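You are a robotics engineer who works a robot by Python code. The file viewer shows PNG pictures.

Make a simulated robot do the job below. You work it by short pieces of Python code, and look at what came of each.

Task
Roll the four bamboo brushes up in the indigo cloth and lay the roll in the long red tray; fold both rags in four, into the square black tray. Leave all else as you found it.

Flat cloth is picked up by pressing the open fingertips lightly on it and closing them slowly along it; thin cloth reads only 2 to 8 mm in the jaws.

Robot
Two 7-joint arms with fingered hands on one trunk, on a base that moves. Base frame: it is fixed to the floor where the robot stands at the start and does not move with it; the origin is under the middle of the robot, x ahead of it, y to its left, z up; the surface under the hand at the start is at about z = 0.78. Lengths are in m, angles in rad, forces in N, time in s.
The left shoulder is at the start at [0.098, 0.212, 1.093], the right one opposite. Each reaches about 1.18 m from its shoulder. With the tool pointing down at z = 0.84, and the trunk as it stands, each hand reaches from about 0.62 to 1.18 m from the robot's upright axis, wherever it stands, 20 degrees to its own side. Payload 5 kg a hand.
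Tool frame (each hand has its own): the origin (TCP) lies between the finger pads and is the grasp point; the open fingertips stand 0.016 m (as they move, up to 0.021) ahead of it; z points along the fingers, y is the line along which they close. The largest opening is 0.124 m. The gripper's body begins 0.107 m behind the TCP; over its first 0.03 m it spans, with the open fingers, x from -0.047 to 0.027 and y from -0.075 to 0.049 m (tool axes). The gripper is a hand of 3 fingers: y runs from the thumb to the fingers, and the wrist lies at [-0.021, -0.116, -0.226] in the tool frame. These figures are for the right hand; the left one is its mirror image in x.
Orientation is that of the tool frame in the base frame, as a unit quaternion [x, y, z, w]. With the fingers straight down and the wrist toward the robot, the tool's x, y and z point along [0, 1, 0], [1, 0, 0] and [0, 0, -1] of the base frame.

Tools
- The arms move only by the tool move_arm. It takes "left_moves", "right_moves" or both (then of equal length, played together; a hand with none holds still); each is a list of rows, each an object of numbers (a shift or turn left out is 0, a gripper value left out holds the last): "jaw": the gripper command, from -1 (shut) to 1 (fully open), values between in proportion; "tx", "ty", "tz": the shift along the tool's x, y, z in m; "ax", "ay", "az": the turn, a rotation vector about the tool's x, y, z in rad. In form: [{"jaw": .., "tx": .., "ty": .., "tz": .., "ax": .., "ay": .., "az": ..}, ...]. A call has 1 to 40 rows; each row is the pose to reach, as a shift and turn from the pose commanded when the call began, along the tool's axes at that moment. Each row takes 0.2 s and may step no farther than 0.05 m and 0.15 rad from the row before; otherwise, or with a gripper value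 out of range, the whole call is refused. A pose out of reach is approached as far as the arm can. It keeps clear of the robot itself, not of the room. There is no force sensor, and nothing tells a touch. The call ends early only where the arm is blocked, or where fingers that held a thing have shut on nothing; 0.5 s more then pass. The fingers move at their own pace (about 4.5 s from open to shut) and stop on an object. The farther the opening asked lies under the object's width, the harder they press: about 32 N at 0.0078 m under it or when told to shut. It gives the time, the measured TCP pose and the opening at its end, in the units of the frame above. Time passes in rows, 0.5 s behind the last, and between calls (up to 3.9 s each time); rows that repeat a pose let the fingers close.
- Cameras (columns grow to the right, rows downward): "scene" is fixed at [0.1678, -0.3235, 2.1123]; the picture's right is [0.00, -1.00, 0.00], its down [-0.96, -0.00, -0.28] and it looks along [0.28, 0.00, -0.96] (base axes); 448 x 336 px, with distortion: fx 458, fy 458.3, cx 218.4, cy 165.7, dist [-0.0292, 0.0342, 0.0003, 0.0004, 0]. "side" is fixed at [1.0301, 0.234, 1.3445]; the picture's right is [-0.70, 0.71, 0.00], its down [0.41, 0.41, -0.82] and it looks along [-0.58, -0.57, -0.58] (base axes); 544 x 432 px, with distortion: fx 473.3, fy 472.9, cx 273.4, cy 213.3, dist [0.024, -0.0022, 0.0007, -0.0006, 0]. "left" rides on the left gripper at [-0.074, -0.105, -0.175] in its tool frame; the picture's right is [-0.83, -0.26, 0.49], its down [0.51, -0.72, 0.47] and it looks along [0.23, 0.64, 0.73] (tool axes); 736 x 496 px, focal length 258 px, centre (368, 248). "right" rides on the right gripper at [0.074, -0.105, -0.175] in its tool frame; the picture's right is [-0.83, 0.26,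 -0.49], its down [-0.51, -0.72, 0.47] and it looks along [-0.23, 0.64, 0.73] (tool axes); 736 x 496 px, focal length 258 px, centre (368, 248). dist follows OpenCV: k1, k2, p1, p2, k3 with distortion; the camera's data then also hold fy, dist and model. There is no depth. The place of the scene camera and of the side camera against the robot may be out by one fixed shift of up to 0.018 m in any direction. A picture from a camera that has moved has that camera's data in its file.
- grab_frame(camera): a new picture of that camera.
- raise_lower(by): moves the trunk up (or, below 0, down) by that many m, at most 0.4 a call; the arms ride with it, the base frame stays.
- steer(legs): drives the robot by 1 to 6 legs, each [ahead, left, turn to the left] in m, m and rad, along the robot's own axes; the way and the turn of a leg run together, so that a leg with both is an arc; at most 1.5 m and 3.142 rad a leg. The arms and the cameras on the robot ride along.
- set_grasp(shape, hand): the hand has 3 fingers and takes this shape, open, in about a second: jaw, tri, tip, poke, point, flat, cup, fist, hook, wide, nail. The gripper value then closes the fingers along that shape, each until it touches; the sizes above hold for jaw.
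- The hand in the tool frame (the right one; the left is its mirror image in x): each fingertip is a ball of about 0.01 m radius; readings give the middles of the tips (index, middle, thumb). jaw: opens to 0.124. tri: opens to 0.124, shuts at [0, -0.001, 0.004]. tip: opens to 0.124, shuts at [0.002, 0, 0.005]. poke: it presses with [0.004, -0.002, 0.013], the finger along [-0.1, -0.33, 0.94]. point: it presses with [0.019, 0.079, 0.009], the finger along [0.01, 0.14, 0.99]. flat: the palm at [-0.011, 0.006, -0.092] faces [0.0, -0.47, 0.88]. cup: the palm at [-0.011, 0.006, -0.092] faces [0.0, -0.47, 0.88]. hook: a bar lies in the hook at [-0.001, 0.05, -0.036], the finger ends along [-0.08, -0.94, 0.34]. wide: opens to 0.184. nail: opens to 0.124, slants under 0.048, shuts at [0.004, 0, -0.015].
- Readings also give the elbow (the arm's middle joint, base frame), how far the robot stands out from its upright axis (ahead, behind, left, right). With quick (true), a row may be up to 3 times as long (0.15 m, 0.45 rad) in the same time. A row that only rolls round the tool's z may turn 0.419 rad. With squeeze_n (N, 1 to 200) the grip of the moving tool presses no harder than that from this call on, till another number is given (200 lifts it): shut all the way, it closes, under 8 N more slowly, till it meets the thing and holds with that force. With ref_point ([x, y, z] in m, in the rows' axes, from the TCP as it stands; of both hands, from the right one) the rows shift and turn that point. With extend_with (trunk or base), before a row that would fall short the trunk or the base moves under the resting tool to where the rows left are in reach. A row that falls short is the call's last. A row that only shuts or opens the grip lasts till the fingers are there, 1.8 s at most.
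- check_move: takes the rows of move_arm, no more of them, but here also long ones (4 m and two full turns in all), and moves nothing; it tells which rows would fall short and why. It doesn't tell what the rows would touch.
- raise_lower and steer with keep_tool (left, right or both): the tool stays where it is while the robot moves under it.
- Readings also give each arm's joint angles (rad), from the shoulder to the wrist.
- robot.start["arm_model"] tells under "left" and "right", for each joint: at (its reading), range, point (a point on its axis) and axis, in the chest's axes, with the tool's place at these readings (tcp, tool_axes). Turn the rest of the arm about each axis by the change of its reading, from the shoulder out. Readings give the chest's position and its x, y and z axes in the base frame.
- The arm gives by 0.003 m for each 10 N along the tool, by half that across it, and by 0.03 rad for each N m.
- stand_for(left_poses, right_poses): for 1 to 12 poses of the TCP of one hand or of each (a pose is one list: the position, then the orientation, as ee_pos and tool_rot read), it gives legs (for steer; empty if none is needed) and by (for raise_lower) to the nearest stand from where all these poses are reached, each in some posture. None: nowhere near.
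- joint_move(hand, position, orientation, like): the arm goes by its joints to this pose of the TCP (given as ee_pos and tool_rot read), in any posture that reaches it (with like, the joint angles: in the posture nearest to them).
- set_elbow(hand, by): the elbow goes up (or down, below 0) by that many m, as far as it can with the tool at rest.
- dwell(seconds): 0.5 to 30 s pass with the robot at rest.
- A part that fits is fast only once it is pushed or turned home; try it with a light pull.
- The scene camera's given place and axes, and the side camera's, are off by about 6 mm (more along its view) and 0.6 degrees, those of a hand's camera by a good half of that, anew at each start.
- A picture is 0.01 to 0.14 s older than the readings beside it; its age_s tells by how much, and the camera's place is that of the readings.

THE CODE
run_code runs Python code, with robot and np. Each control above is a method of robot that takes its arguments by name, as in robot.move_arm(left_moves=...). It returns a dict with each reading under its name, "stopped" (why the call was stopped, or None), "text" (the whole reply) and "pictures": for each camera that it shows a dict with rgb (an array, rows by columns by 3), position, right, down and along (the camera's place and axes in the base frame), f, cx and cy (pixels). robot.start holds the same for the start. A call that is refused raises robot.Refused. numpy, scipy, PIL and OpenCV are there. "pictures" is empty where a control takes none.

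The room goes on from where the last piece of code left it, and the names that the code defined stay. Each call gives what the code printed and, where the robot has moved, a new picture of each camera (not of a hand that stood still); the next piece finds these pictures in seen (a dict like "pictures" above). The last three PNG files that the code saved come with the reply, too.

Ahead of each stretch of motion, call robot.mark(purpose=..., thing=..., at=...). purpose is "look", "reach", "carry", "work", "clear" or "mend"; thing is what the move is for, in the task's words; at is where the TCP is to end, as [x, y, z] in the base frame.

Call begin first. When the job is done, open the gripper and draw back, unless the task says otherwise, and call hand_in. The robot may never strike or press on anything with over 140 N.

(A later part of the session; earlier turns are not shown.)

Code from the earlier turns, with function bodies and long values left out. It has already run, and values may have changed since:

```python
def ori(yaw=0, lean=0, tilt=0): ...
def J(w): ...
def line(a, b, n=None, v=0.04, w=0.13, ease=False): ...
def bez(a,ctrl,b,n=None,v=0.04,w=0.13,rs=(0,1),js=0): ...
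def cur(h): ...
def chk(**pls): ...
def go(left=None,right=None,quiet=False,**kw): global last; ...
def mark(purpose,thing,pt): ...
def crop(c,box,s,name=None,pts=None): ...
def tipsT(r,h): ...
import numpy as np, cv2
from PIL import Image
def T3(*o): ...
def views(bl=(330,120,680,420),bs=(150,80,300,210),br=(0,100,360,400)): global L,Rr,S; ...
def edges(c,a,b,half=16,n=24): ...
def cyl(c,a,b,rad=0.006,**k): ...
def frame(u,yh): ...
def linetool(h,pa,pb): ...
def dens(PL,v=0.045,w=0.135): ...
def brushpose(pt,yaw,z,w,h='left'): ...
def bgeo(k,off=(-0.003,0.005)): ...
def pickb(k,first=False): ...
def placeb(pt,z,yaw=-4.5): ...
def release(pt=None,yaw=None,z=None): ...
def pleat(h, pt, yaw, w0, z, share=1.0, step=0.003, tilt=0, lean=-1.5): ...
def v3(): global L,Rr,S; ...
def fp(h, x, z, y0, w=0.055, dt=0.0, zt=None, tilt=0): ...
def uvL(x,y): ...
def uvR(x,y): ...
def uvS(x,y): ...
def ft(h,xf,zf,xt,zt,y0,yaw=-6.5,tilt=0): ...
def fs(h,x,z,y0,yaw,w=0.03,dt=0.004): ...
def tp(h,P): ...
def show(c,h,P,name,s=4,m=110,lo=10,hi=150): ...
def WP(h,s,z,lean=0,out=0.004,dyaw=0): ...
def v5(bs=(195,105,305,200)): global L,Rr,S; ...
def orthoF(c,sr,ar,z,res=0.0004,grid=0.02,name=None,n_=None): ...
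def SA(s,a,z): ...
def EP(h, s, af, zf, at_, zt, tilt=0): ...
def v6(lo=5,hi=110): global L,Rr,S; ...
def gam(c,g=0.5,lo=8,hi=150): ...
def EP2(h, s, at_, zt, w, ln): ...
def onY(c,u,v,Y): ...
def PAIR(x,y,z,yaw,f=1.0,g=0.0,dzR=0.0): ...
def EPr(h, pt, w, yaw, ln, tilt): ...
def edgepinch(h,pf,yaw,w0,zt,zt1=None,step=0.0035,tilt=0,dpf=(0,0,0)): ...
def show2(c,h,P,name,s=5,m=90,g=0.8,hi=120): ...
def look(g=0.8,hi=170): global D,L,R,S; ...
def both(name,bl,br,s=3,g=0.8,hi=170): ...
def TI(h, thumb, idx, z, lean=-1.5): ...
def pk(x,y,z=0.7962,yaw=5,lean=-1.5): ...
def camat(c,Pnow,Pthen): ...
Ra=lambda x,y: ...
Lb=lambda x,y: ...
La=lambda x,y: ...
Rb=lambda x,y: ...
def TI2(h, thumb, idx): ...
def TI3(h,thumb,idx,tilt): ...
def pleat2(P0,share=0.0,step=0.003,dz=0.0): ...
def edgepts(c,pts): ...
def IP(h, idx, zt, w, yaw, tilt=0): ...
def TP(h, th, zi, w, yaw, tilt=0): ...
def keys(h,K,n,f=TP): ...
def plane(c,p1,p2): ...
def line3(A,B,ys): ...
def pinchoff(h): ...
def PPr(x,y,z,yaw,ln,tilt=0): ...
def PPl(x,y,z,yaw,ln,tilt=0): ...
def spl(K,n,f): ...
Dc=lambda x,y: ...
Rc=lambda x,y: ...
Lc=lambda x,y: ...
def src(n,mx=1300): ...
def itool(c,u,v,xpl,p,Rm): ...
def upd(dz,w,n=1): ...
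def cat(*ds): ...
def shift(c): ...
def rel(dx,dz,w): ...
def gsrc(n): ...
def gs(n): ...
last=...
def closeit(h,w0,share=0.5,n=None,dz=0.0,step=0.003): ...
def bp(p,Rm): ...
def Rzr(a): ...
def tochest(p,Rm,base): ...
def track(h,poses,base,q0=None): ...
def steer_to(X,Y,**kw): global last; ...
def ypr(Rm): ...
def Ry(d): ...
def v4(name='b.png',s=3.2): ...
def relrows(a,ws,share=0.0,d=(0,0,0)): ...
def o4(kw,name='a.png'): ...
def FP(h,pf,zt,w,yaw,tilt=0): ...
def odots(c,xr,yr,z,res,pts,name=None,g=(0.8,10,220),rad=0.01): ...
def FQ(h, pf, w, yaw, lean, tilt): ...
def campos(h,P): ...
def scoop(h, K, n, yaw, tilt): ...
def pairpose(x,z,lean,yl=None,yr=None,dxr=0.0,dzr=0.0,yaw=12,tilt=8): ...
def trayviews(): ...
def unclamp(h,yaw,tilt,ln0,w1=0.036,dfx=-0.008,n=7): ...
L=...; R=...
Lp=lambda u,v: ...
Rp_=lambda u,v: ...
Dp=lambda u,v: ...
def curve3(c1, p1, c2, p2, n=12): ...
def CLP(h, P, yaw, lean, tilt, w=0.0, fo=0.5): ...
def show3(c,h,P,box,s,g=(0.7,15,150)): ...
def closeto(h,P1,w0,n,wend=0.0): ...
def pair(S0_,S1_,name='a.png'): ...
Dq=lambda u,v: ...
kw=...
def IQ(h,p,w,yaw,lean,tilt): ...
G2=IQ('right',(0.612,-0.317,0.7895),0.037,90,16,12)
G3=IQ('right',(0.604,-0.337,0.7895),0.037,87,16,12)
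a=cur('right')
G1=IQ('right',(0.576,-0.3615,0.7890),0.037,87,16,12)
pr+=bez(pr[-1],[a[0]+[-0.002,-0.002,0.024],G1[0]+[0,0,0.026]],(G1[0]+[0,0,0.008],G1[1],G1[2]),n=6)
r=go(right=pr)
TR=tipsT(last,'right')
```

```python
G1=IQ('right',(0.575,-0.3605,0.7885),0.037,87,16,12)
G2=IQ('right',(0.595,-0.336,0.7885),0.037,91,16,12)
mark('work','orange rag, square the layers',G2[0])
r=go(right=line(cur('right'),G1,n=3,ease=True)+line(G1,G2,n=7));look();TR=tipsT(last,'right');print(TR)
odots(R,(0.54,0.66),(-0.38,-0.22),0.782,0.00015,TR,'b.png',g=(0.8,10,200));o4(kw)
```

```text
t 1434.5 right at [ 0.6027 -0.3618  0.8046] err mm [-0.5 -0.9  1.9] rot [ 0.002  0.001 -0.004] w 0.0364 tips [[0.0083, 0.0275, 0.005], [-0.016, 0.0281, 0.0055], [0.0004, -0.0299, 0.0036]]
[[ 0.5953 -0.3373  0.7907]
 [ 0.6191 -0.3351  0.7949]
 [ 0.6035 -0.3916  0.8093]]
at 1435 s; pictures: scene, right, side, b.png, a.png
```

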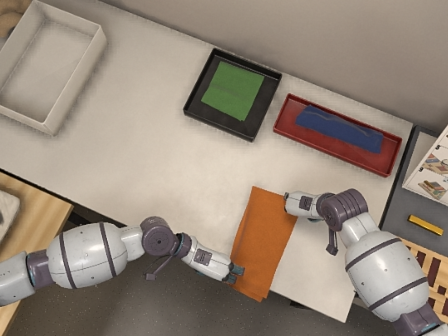

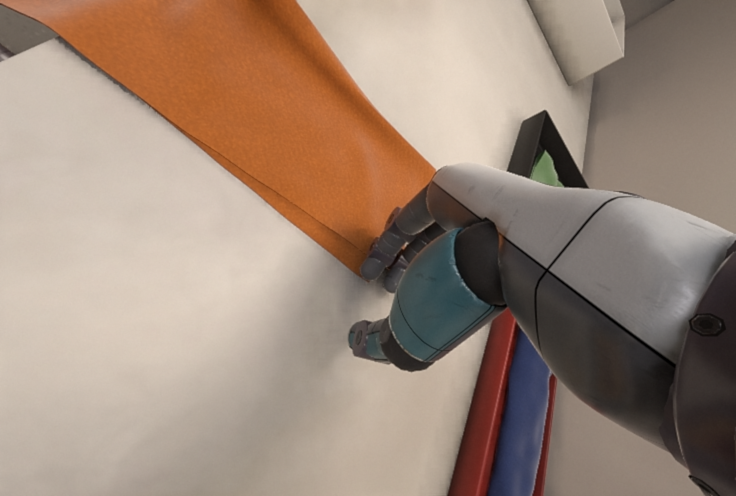

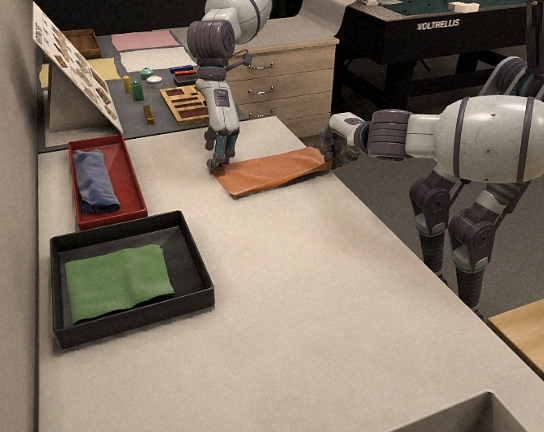

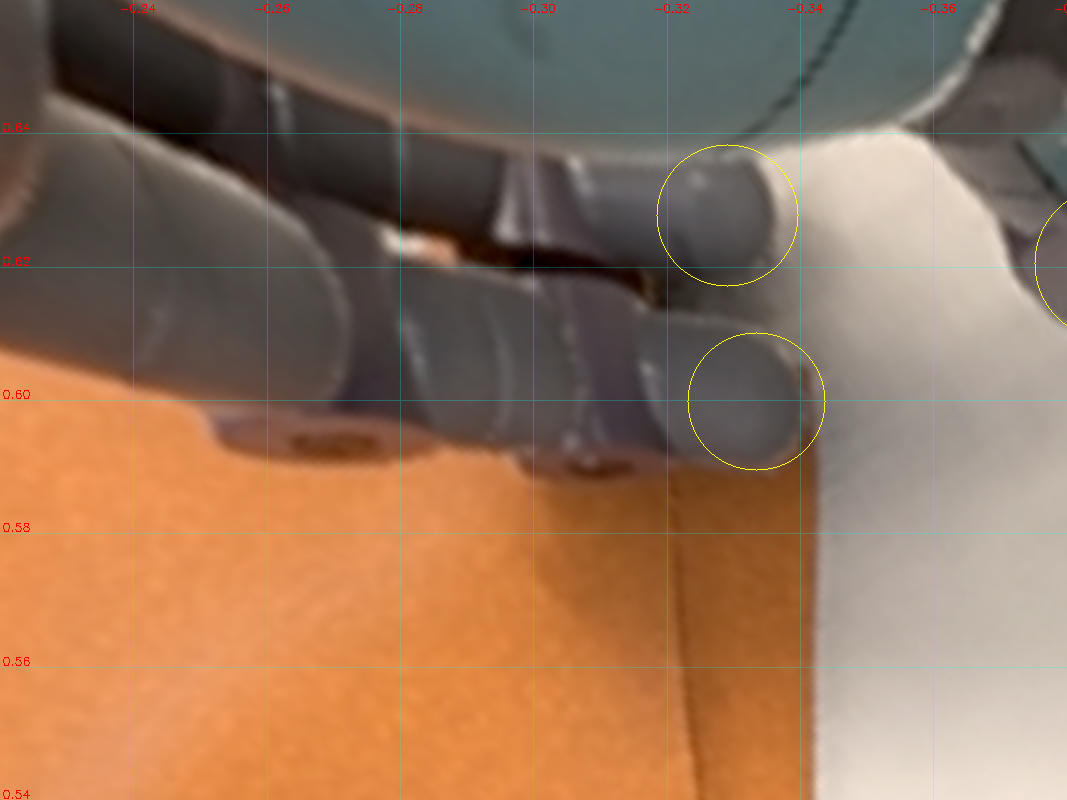

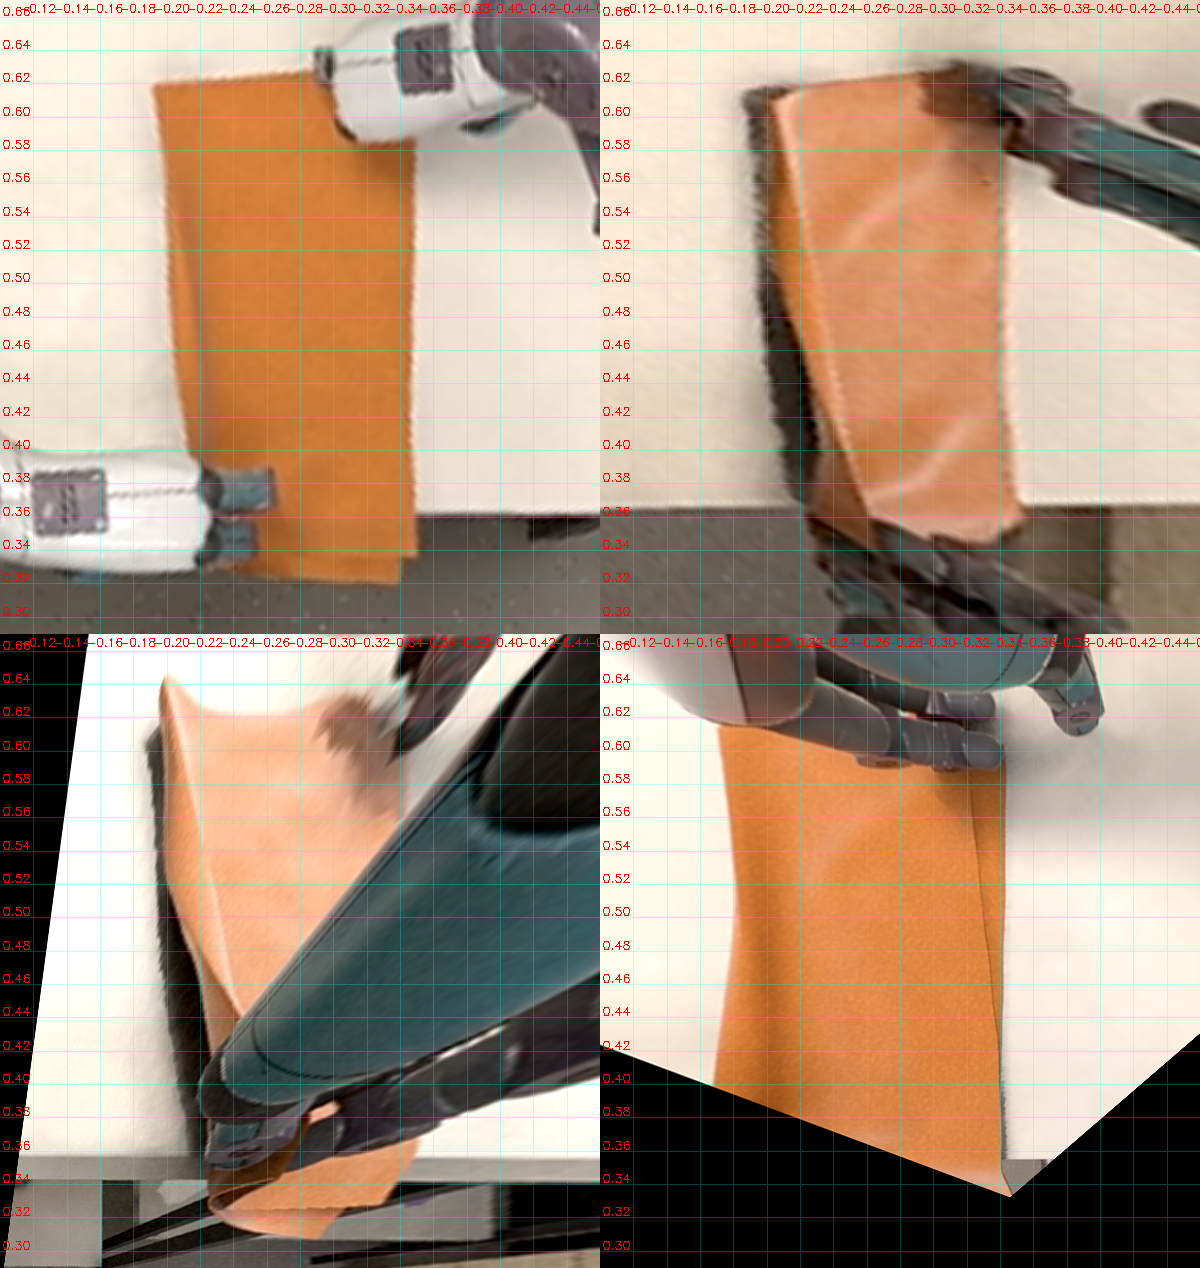

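```python
aL=cur('left')
ws=[0.013,0.018,0.023,0.028,0.033,0.037]
pl=[]
for i,w in enumerate(ws):
    u=(i+1)/len(ws)
    pl.append((aL[0]+[-0.087*w/2,w/2,0.001*u],ori(-85,-26+14*u,0),J(w)))
pl+=[(pl[-1][0]+[0,0.002,0.010],pl[-1][1],pl[-1][2]),(pl[-1][0]+[0,0.004,0.028],pl[-1][1],pl[-1][2])]
H=EPr('left',(0.402,-0.312,0.806),0.045,-25,-20,6);print(H[0],tp('left',H))
pl+=bez(pl[-1],[pl[-1][0]+[0.005,-0.01,0.03],H[0]+[0,0.01,0.05]],H,n=12)
print(np.linalg.norm(campos('left',H)-campos('right',cur('right'))),campos('left',H),campos('right',cur('right')))
c=chk(left=pl)
if 'every row' in c['text']:
    mark('reach','orange rag, top layer',H[0])
    r=go(left=pl);print(tipsT(r,'left'));look();o4(kw);v4()
```

```text
[ 0.4295 -0.3244  0.8209] [[ 0.454  -0.3463  0.8281]
 [ 0.4659 -0.3241  0.8258]
 [ 0.402  -0.312   0.806 ]]
0.2625931449917234 [ 0.2604 -0.3066  0.9559] [ 0.4955 -0.4208  0.9814]
CHECK every row is in reach
left fingertips at the last pose, as now bent (base frame): [[0.263, -0.484, 0.821], [0.279, -0.467, 0.82], [0.258, -0.466, 0.817]]
t 1439.2 left at [ 0.4288 -0.3256  0.8222] err mm [-0.7 -1.1  1.3] rot [-0.004 -0.     0.002] w 0.0438 tips [[-0.0094, 0.0323, 0.0047], [0.0153, 0.0326, 0.0054], [-0.0011, -0.0322, 0.0035]]
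[[ 0.4534 -0.3478  0.8299]
 [ 0.4649 -0.3261  0.8268]
 [ 0.4018 -0.3147  0.808 ]]
at 1439 s; pictures: scene, left, side, a.png, b.png
```

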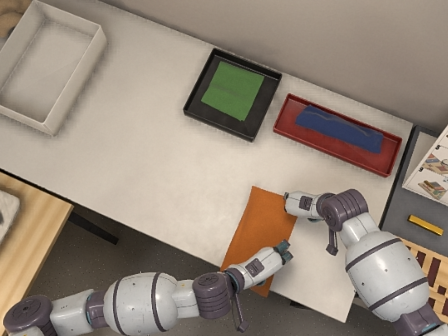

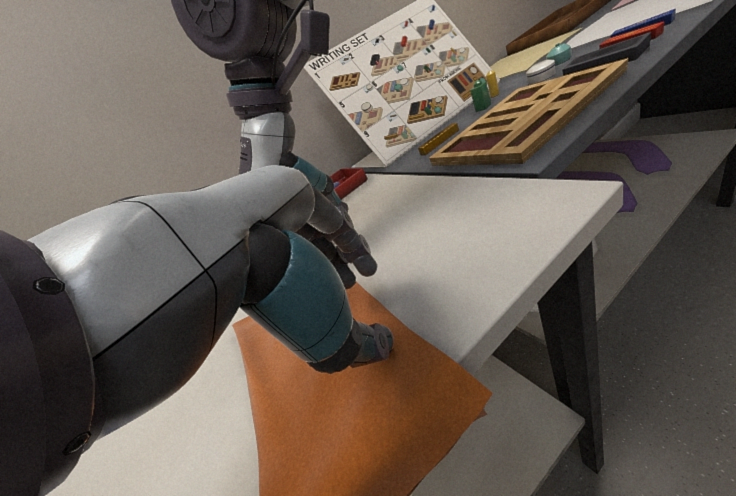

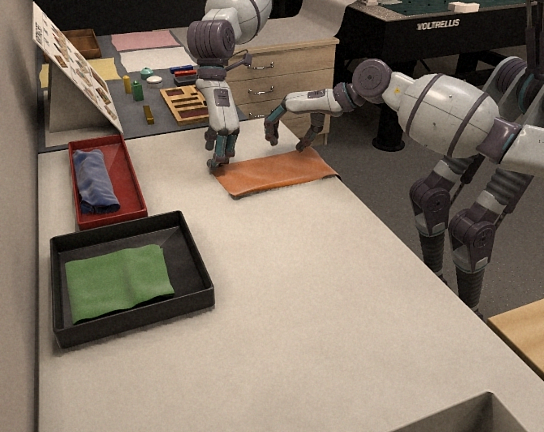

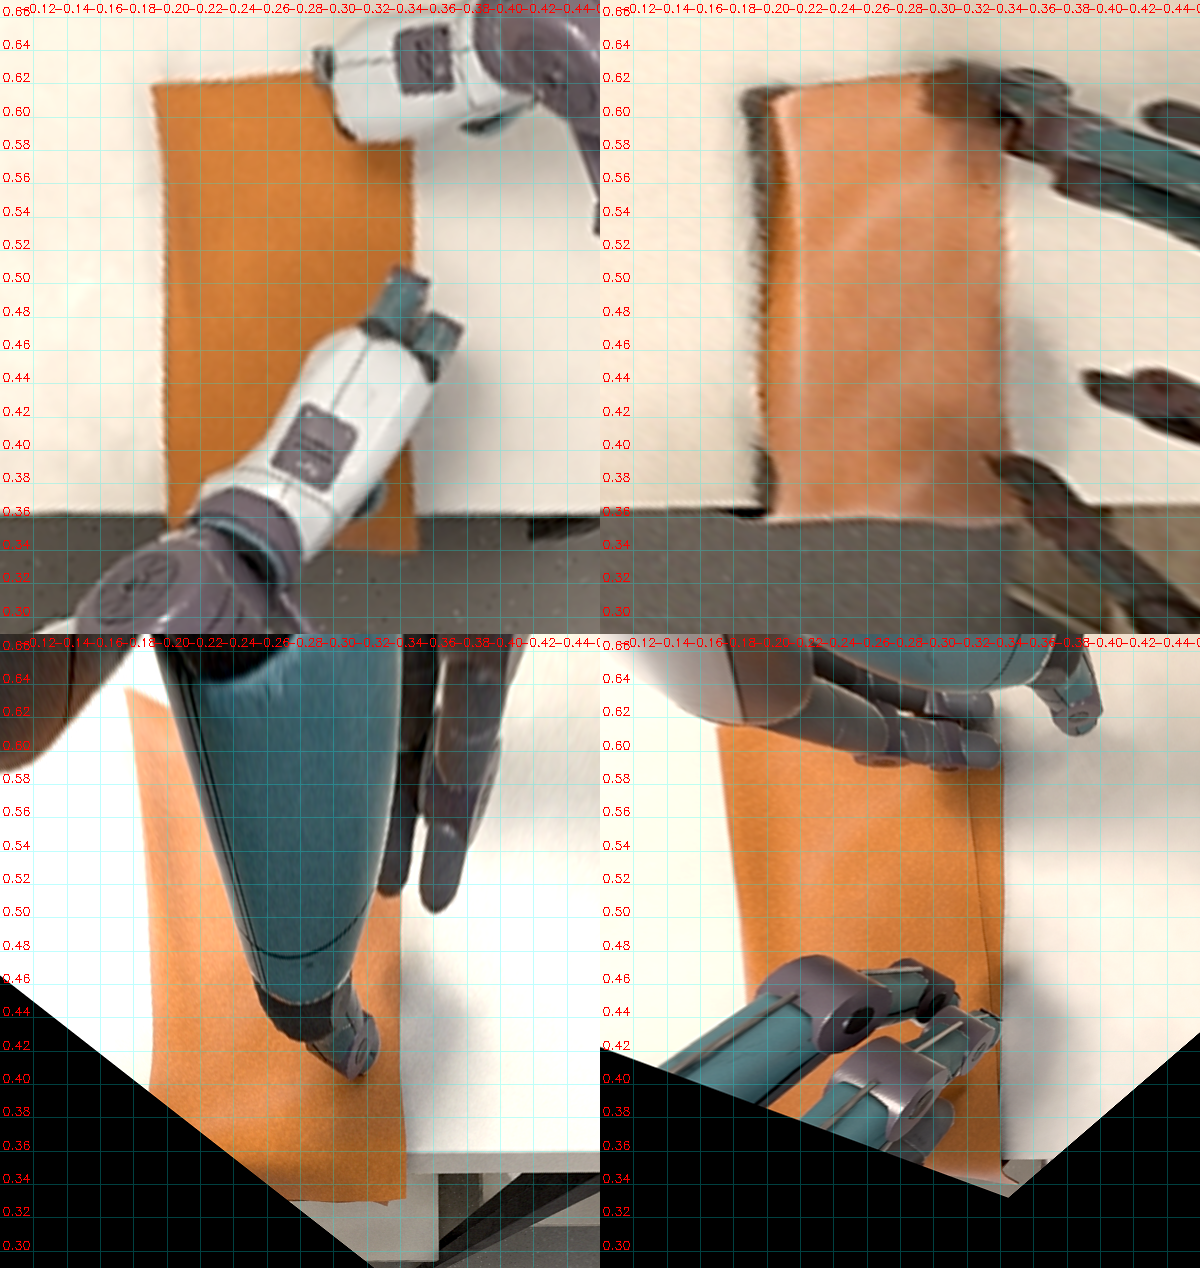

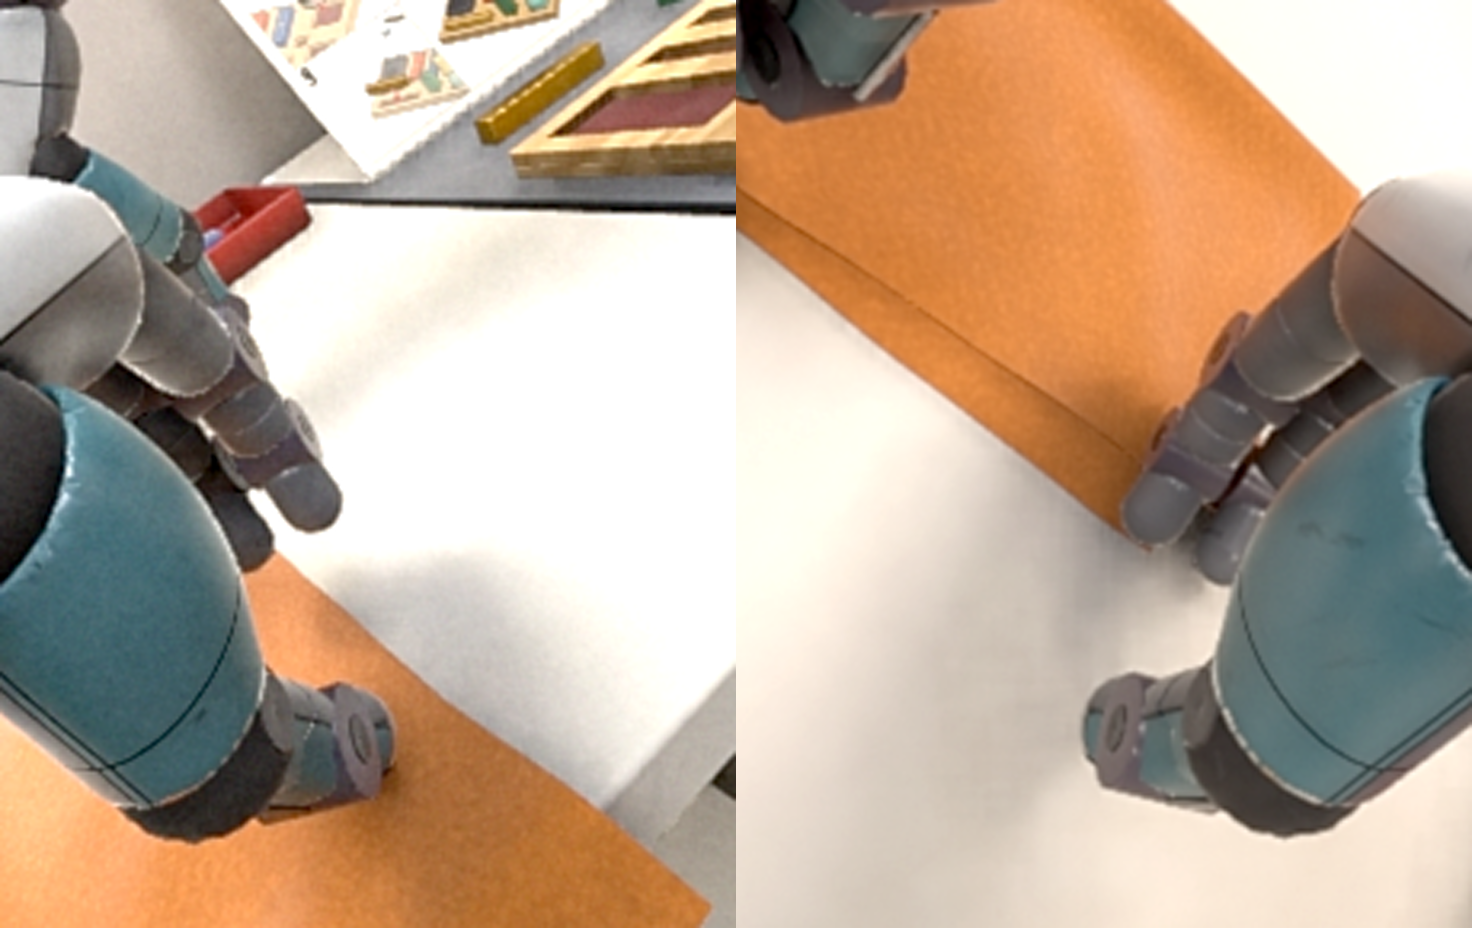

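```python
G1=EPr('left',(0.402,-0.318,0.7925),0.045,-25,-20,6);G2=EPr('left',(0.387,-0.315,0.7925),0.045,-25,-20,6)
mark('work','orange rag, square the top layer',G2[0])
r=go(left=line(cur('left'),G1,n=3,ease=True)+line(G1,G2,n=5));print(tipsT(r,'left'),tipsT(r,'right'));look();o4(kw)
a=crop(gam(L,0.75,10,150),(330,280,530,496),4);b=crop(gam(R,0.75,10,190),(230,114,430,330),4);Image.fromarray(np.hstack([a,b])).save('b.png')
```

```text
t 1441.2 left at [ 0.4143 -0.3283  0.8097] err mm [-0.2 -0.9  2.3] rot [-0.004 -0.     0.002] w 0.0445 tips [[-0.0094, 0.0323, 0.0047], [0.0153, 0.0326, 0.0054], [0.0001, -0.0322, 0.0024]]
[[ 0.4389 -0.3505  0.8174]
 [ 0.4504 -0.3289  0.8143]
 [ 0.3875 -0.3161  0.7964]] [[ 0.595  -0.3365  0.7914]
 [ 0.6189 -0.3343  0.7956]
 [ 0.6033 -0.3908  0.8098]]
at 1441 s; pictures: scene, left, side, a.png, b.png
```

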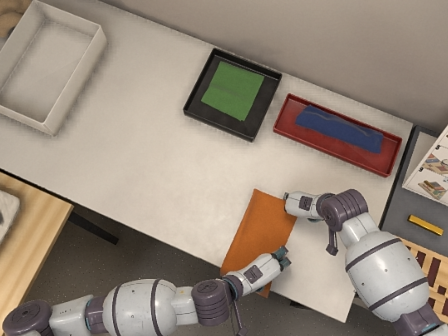

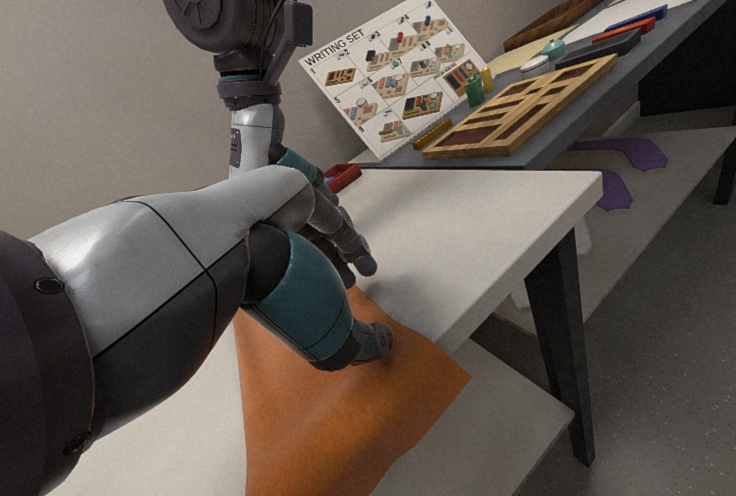

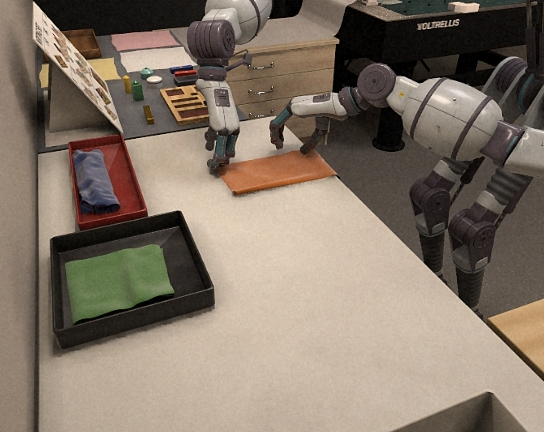

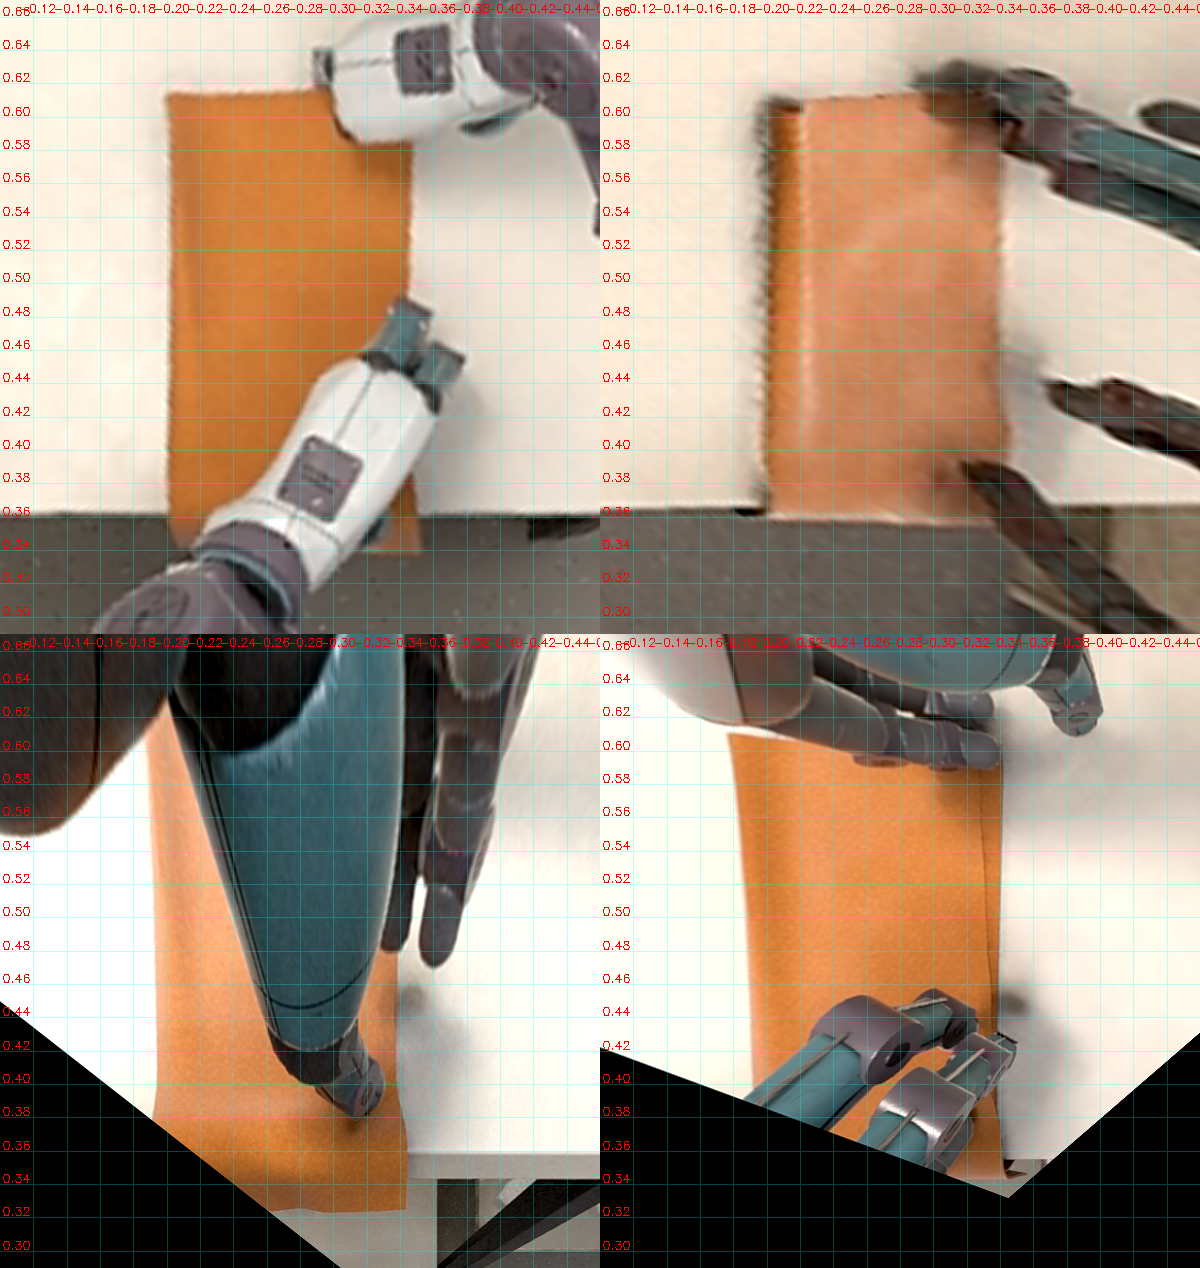

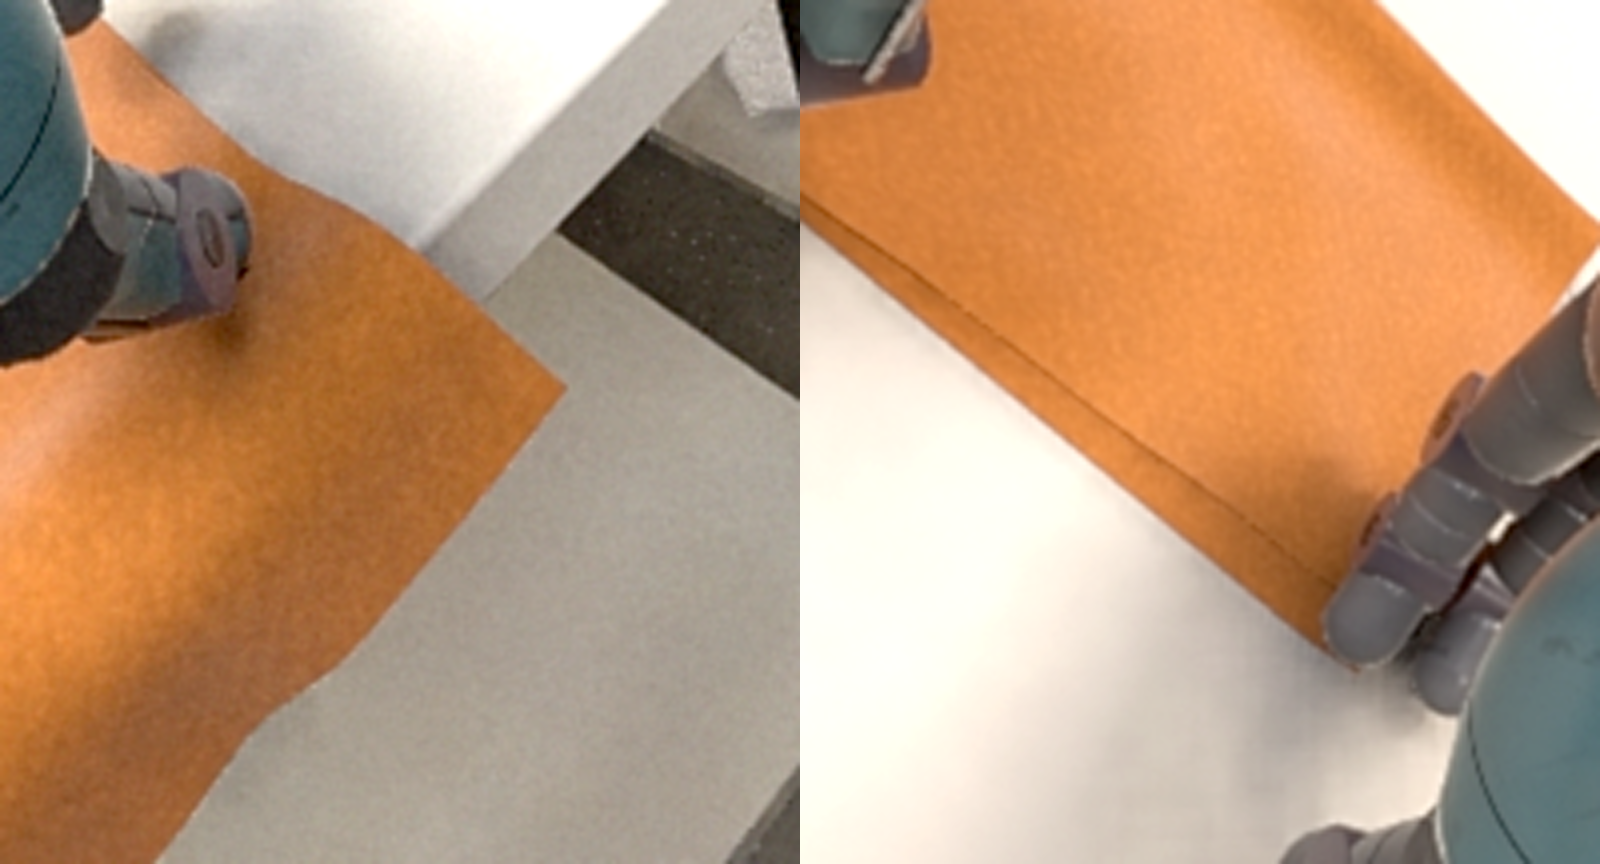

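```python
G3=EPr('left',(0.3815,-0.310,0.7925),0.045,-25,-20,6)
pl=line(cur('left'),G3,n=3)+[G3];pr=[cur('right')]*4
a=cur('right')
pl+=[(G3[0]+[0,0,0.006],G3[1],G3[2]),(G3[0]+[0,0.002,0.018],G3[1],G3[2])]
pr+=[(a[0]+[0,0,0.006],a[1],a[2]),(a[0]+[0,-0.002,0.018],a[1],a[2])]
HL=FQ('left',(0.368,-0.212,0.835),0.06,-16,-32,8);HR=FQ('right',(0.368,-0.352,0.835),0.06,16,-32,-8)
pl2=bez(pl[-1],[pl[-1][0]+[-0.005,0.01,0.035],(0.345,-0.21,0.86)],HL,n=12)+[HL]*8
pr2=bez(pr[-1],[(0.58,-0.39,0.90),(0.42,-0.41,0.90),(0.335,-0.365,0.86)],HR,n=20)
print([round(np.linalg.norm(campos('left',a)-campos('right',b)),3) for a,b in zip(pl2,pr2)])
print([round(np.linalg.norm(a[0]-b[0]),3) for a,b in zip(pl2,pr2)])
print([round(tp('left',a)[2][2],3) for a in pl2],[round(tp('left',a)[2][0],3) for a in pl2])
print([tp('right',a)[2].round(3)[[0,2]].tolist() for a in pr2[-8:]])
c=chk(left=pl+pl2,right=pr+pr2)
```

```text
[np.float64(0.286), np.float64(0.288), np.float64(0.292), np.float64(0.295), np.float64(0.298), np.float64(0.301), np.float64(0.302), np.float64(0.301), np.float64(0.299), np.float64(0.294), np.float64(0.286), np.float64(0.273), np.float64(0.254), np.float64(0.237), np.float64(0.22), np.float64(0.205), np.float64(0.191), np.float64(0.179), np.float64(0.17), np.float64(0.163)]
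[np.float64(0.199), np.float64(0.201), np.float64(0.203), np.float64(0.206), np.float64(0.209), np.float64(0.212), np.float64(0.216), np.float64(0.219), np.float64(0.221), np.float64(0.222), np.float64(0.22), np.float64(0.214), np.float64(0.203), np.float64(0.193), np.float64(0.183), np.float64(0.175), np.float64(0.167), np.float64(0.161), np.float64(0.157), np.float64(0.155)]
[np.float64(0.815), np.float64(0.822), np.float64(0.826), np.float64(0.829), np.float64(0.83), np.float64(0.829), np.float64(0.827), np.float64(0.823), np.float64(0.818), np.float64(0.81), np.float64(0.802), np.float64(0.794), np.float64(0.794), np.float64(0.794), np.float64(0.794), np.float64(0.794), np.float64(0.794), np.float64(0.794), np.float64(0.794), np.float64(0.794)] [np.float64(0.373), np.float64(0.369), np.float64(0.363), np.float64(0.356), np.float64(0.348), np.float64(0.339), np.float64(0.331), np.float64(0.323), np.float64(0.315), np.float64(0.308), np.float64(0.303), np.float64(0.3), np.float64(0.3), np.float64(0.3), np.float64(0.3), np.float64(0.3), np.float64(0.3), np.float64(0.3), np.float64(0.3), np.float64(0.3)]
[[0.383, 0.857], [0.364, 0.85], [0.347, 0.842], [0.331, 0.834], [0.319, 0.824], [0.309, 0.814], [0.303, 0.804], [0.3, 0.794]]
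CHECK every row is in reach
left fingertips at the last pose, as now bent (base frame): [[0.237, -0.348, 0.833], [0.254, -0.331, 0.83], [0.201, -0.306, 0.8]]
right fingertips at the last pose, as now bent (base frame): [[0.186, -0.457, 0.83], [0.185, -0.482, 0.827], [0.137, -0.459, 0.799]]
at 1441 s; pictures: scene, side
```

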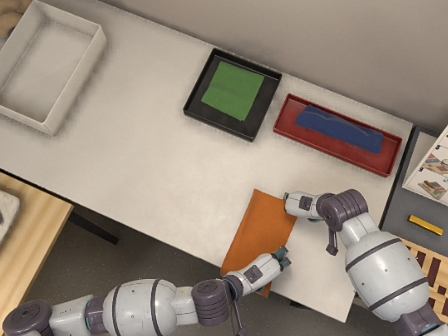

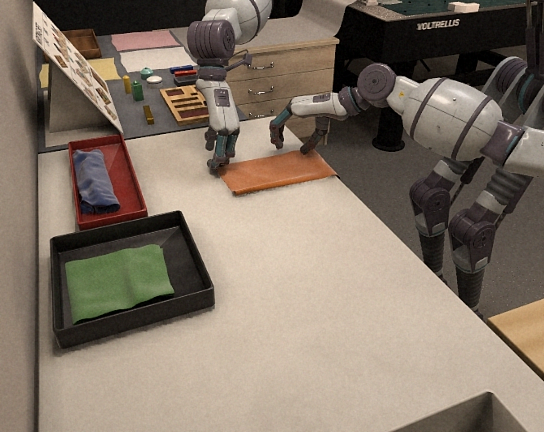

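```python
pl2=bez(pl[-1],[pl[-1][0]+[-0.005,0.01,0.04],(0.345,-0.21,0.865)],HL,n=17)+[HL]*3
print(min(np.linalg.norm(campos('left',a)-campos('right',b)) for a,b in zip(pl2,pr2)),min(np.linalg.norm(a[0]-b[0]) for a,b in zip(pl2,pr2)))
mark('work','orange rag, square the top layer',G3[0])
r=go(left=pl[:4],quiet=True)
mark('reach','orange rag, overhanging end',HR[0])
r=go(left=pl[4:]+pl2,right=pr[4:]+pr2);look();o4(kw);v4()
```

```text
0.16323087938621747 0.15456715798988946
t 1447.6 left at [ 0.3314 -0.206   0.8198] err mm [-0.6 -1.3  1.2] rot [ 0.007 -0.002 -0.002] w 0.0599 tips [[-0.009, 0.0404, 0.0056], [0.0162, 0.0398, 0.0045], [-0.0006, -0.041, 0.0042]]
t 1447.6 right at [ 0.3323 -0.3603  0.8189] err mm [ 0.3 -1.1  0.3] rot [-0.001 -0.001 -0.003] w 0.0582 tips [[0.0078, 0.0399, 0.0044], [-0.0159, 0.0404, 0.0042], [0.0001, -0.041, 0.0033]]
at 1448 s; pictures: scene, right, left, side, a.png, b.png
```

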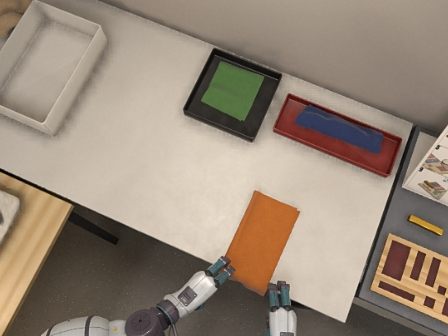

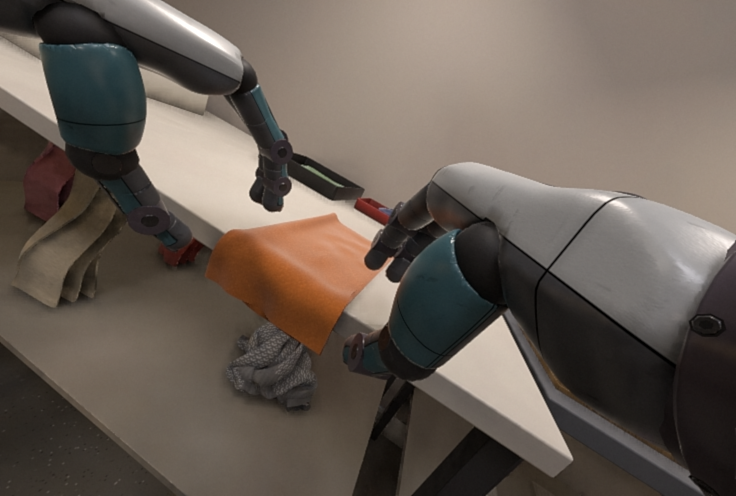

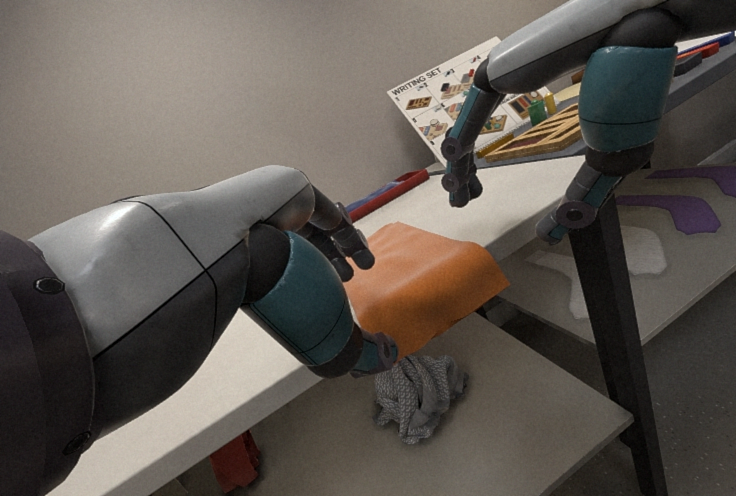

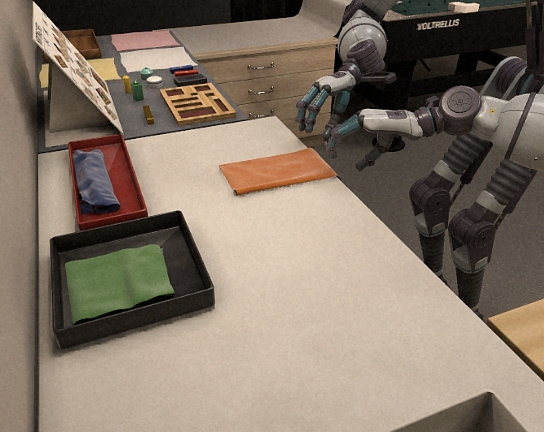

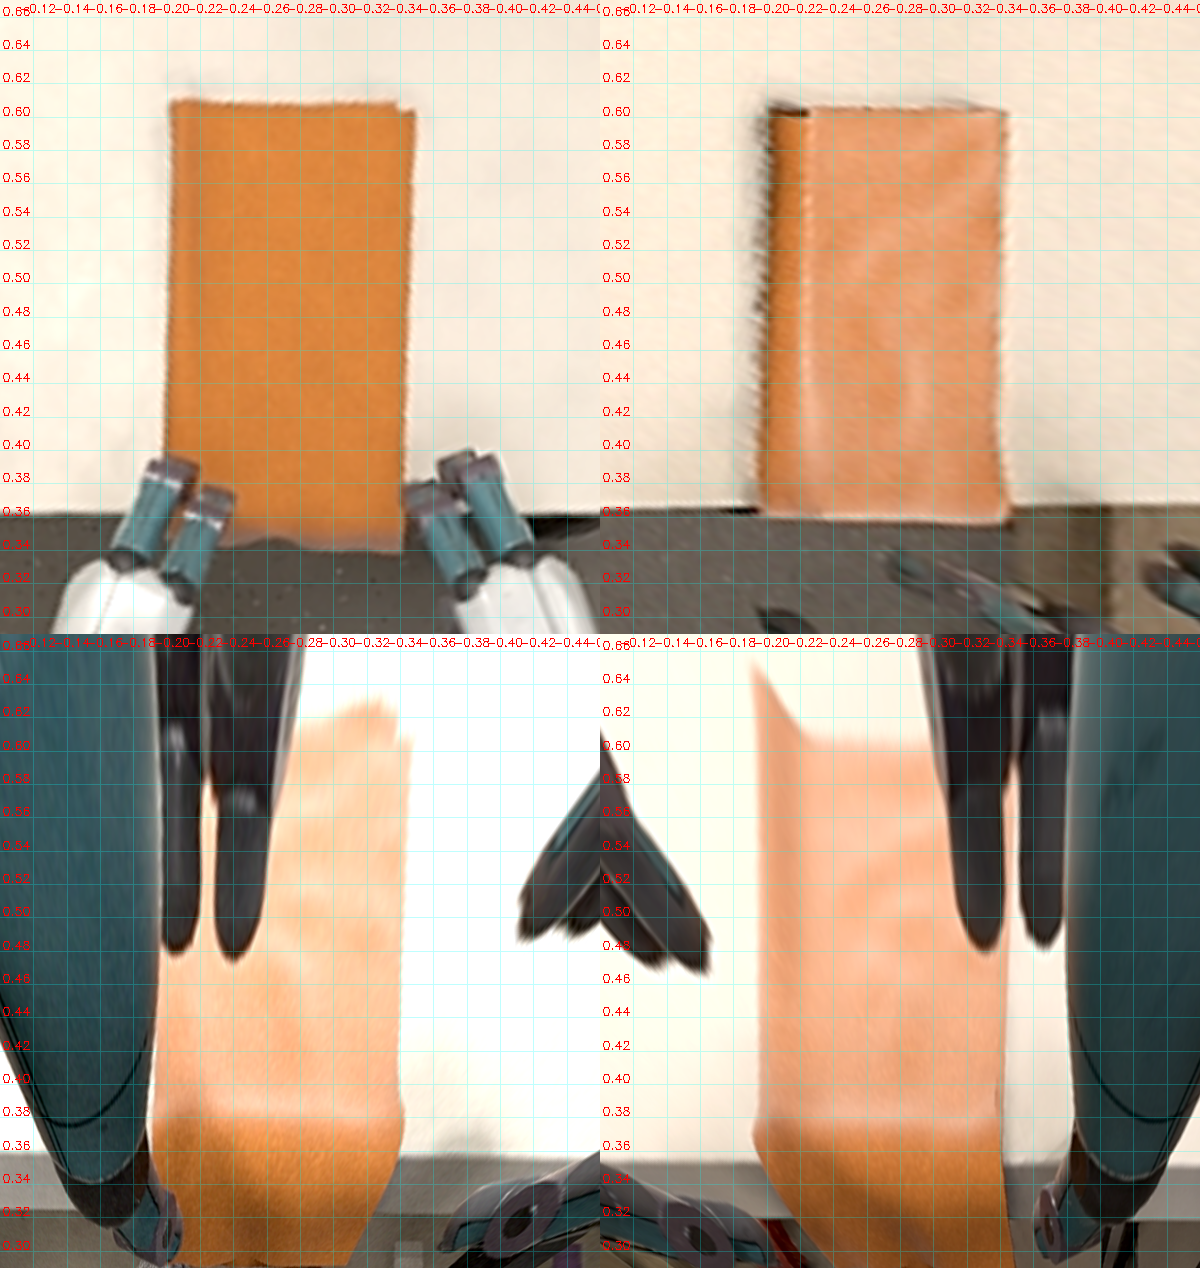

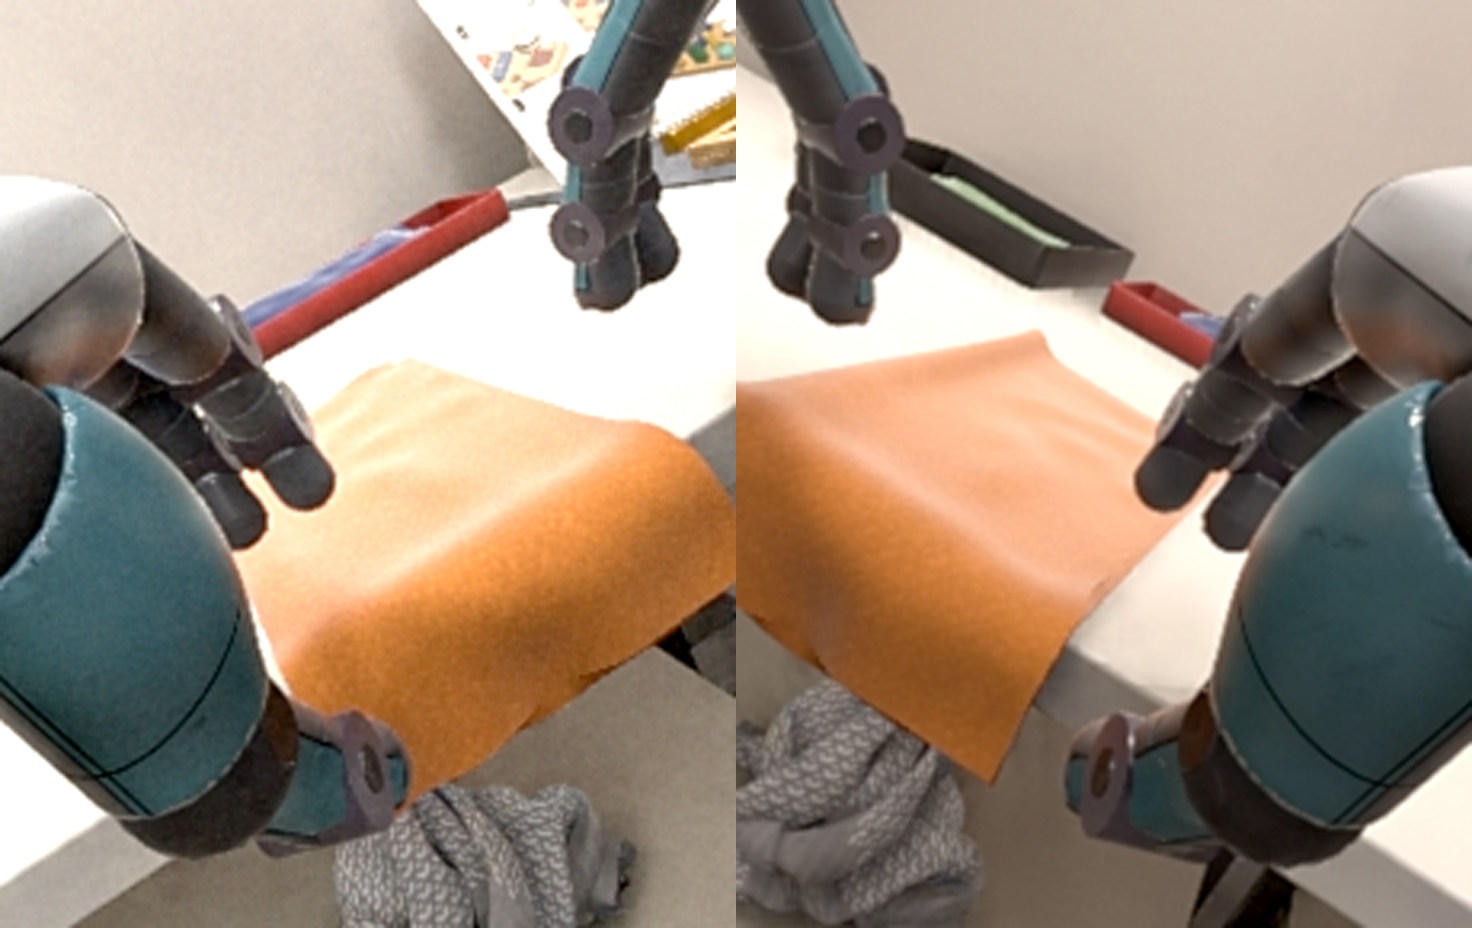

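```python
crop(gam(R,0.75,10,190),(190,210,370,370),6,'a.png');crop(gam(L,0.75,10,150),(350,210,530,380),6,'b.png')
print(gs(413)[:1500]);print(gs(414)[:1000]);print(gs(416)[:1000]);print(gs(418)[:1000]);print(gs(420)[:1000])
```

```text
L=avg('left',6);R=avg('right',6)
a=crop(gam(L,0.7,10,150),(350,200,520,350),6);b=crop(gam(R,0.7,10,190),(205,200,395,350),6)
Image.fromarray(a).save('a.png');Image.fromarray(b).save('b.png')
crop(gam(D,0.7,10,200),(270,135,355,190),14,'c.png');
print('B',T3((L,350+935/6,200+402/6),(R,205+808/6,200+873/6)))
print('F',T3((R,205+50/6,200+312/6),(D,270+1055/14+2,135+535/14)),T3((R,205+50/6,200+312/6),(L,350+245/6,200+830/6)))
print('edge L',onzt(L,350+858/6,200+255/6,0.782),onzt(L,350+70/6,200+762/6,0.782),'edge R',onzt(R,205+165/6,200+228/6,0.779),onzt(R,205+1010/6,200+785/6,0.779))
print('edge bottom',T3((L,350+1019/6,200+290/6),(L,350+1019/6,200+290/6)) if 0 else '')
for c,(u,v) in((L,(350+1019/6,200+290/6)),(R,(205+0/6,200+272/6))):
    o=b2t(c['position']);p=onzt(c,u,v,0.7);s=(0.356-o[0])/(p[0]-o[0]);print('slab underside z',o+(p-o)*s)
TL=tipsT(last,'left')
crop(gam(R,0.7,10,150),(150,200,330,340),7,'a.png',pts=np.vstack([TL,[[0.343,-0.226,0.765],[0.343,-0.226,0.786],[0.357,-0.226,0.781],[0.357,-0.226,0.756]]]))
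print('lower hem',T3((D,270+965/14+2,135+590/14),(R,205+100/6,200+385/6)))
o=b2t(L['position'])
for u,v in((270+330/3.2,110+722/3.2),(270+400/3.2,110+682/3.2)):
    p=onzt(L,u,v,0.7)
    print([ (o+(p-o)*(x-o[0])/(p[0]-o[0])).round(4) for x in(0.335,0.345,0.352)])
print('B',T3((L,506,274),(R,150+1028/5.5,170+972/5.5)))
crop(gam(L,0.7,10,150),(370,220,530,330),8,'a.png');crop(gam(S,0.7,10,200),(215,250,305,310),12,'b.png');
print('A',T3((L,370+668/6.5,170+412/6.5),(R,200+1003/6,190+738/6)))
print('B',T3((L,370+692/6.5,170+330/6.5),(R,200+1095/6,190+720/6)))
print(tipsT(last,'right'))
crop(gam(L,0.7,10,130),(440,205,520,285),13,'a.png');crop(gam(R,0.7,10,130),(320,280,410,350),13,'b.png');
at 1448 s; pictures: a.png, b.png
```

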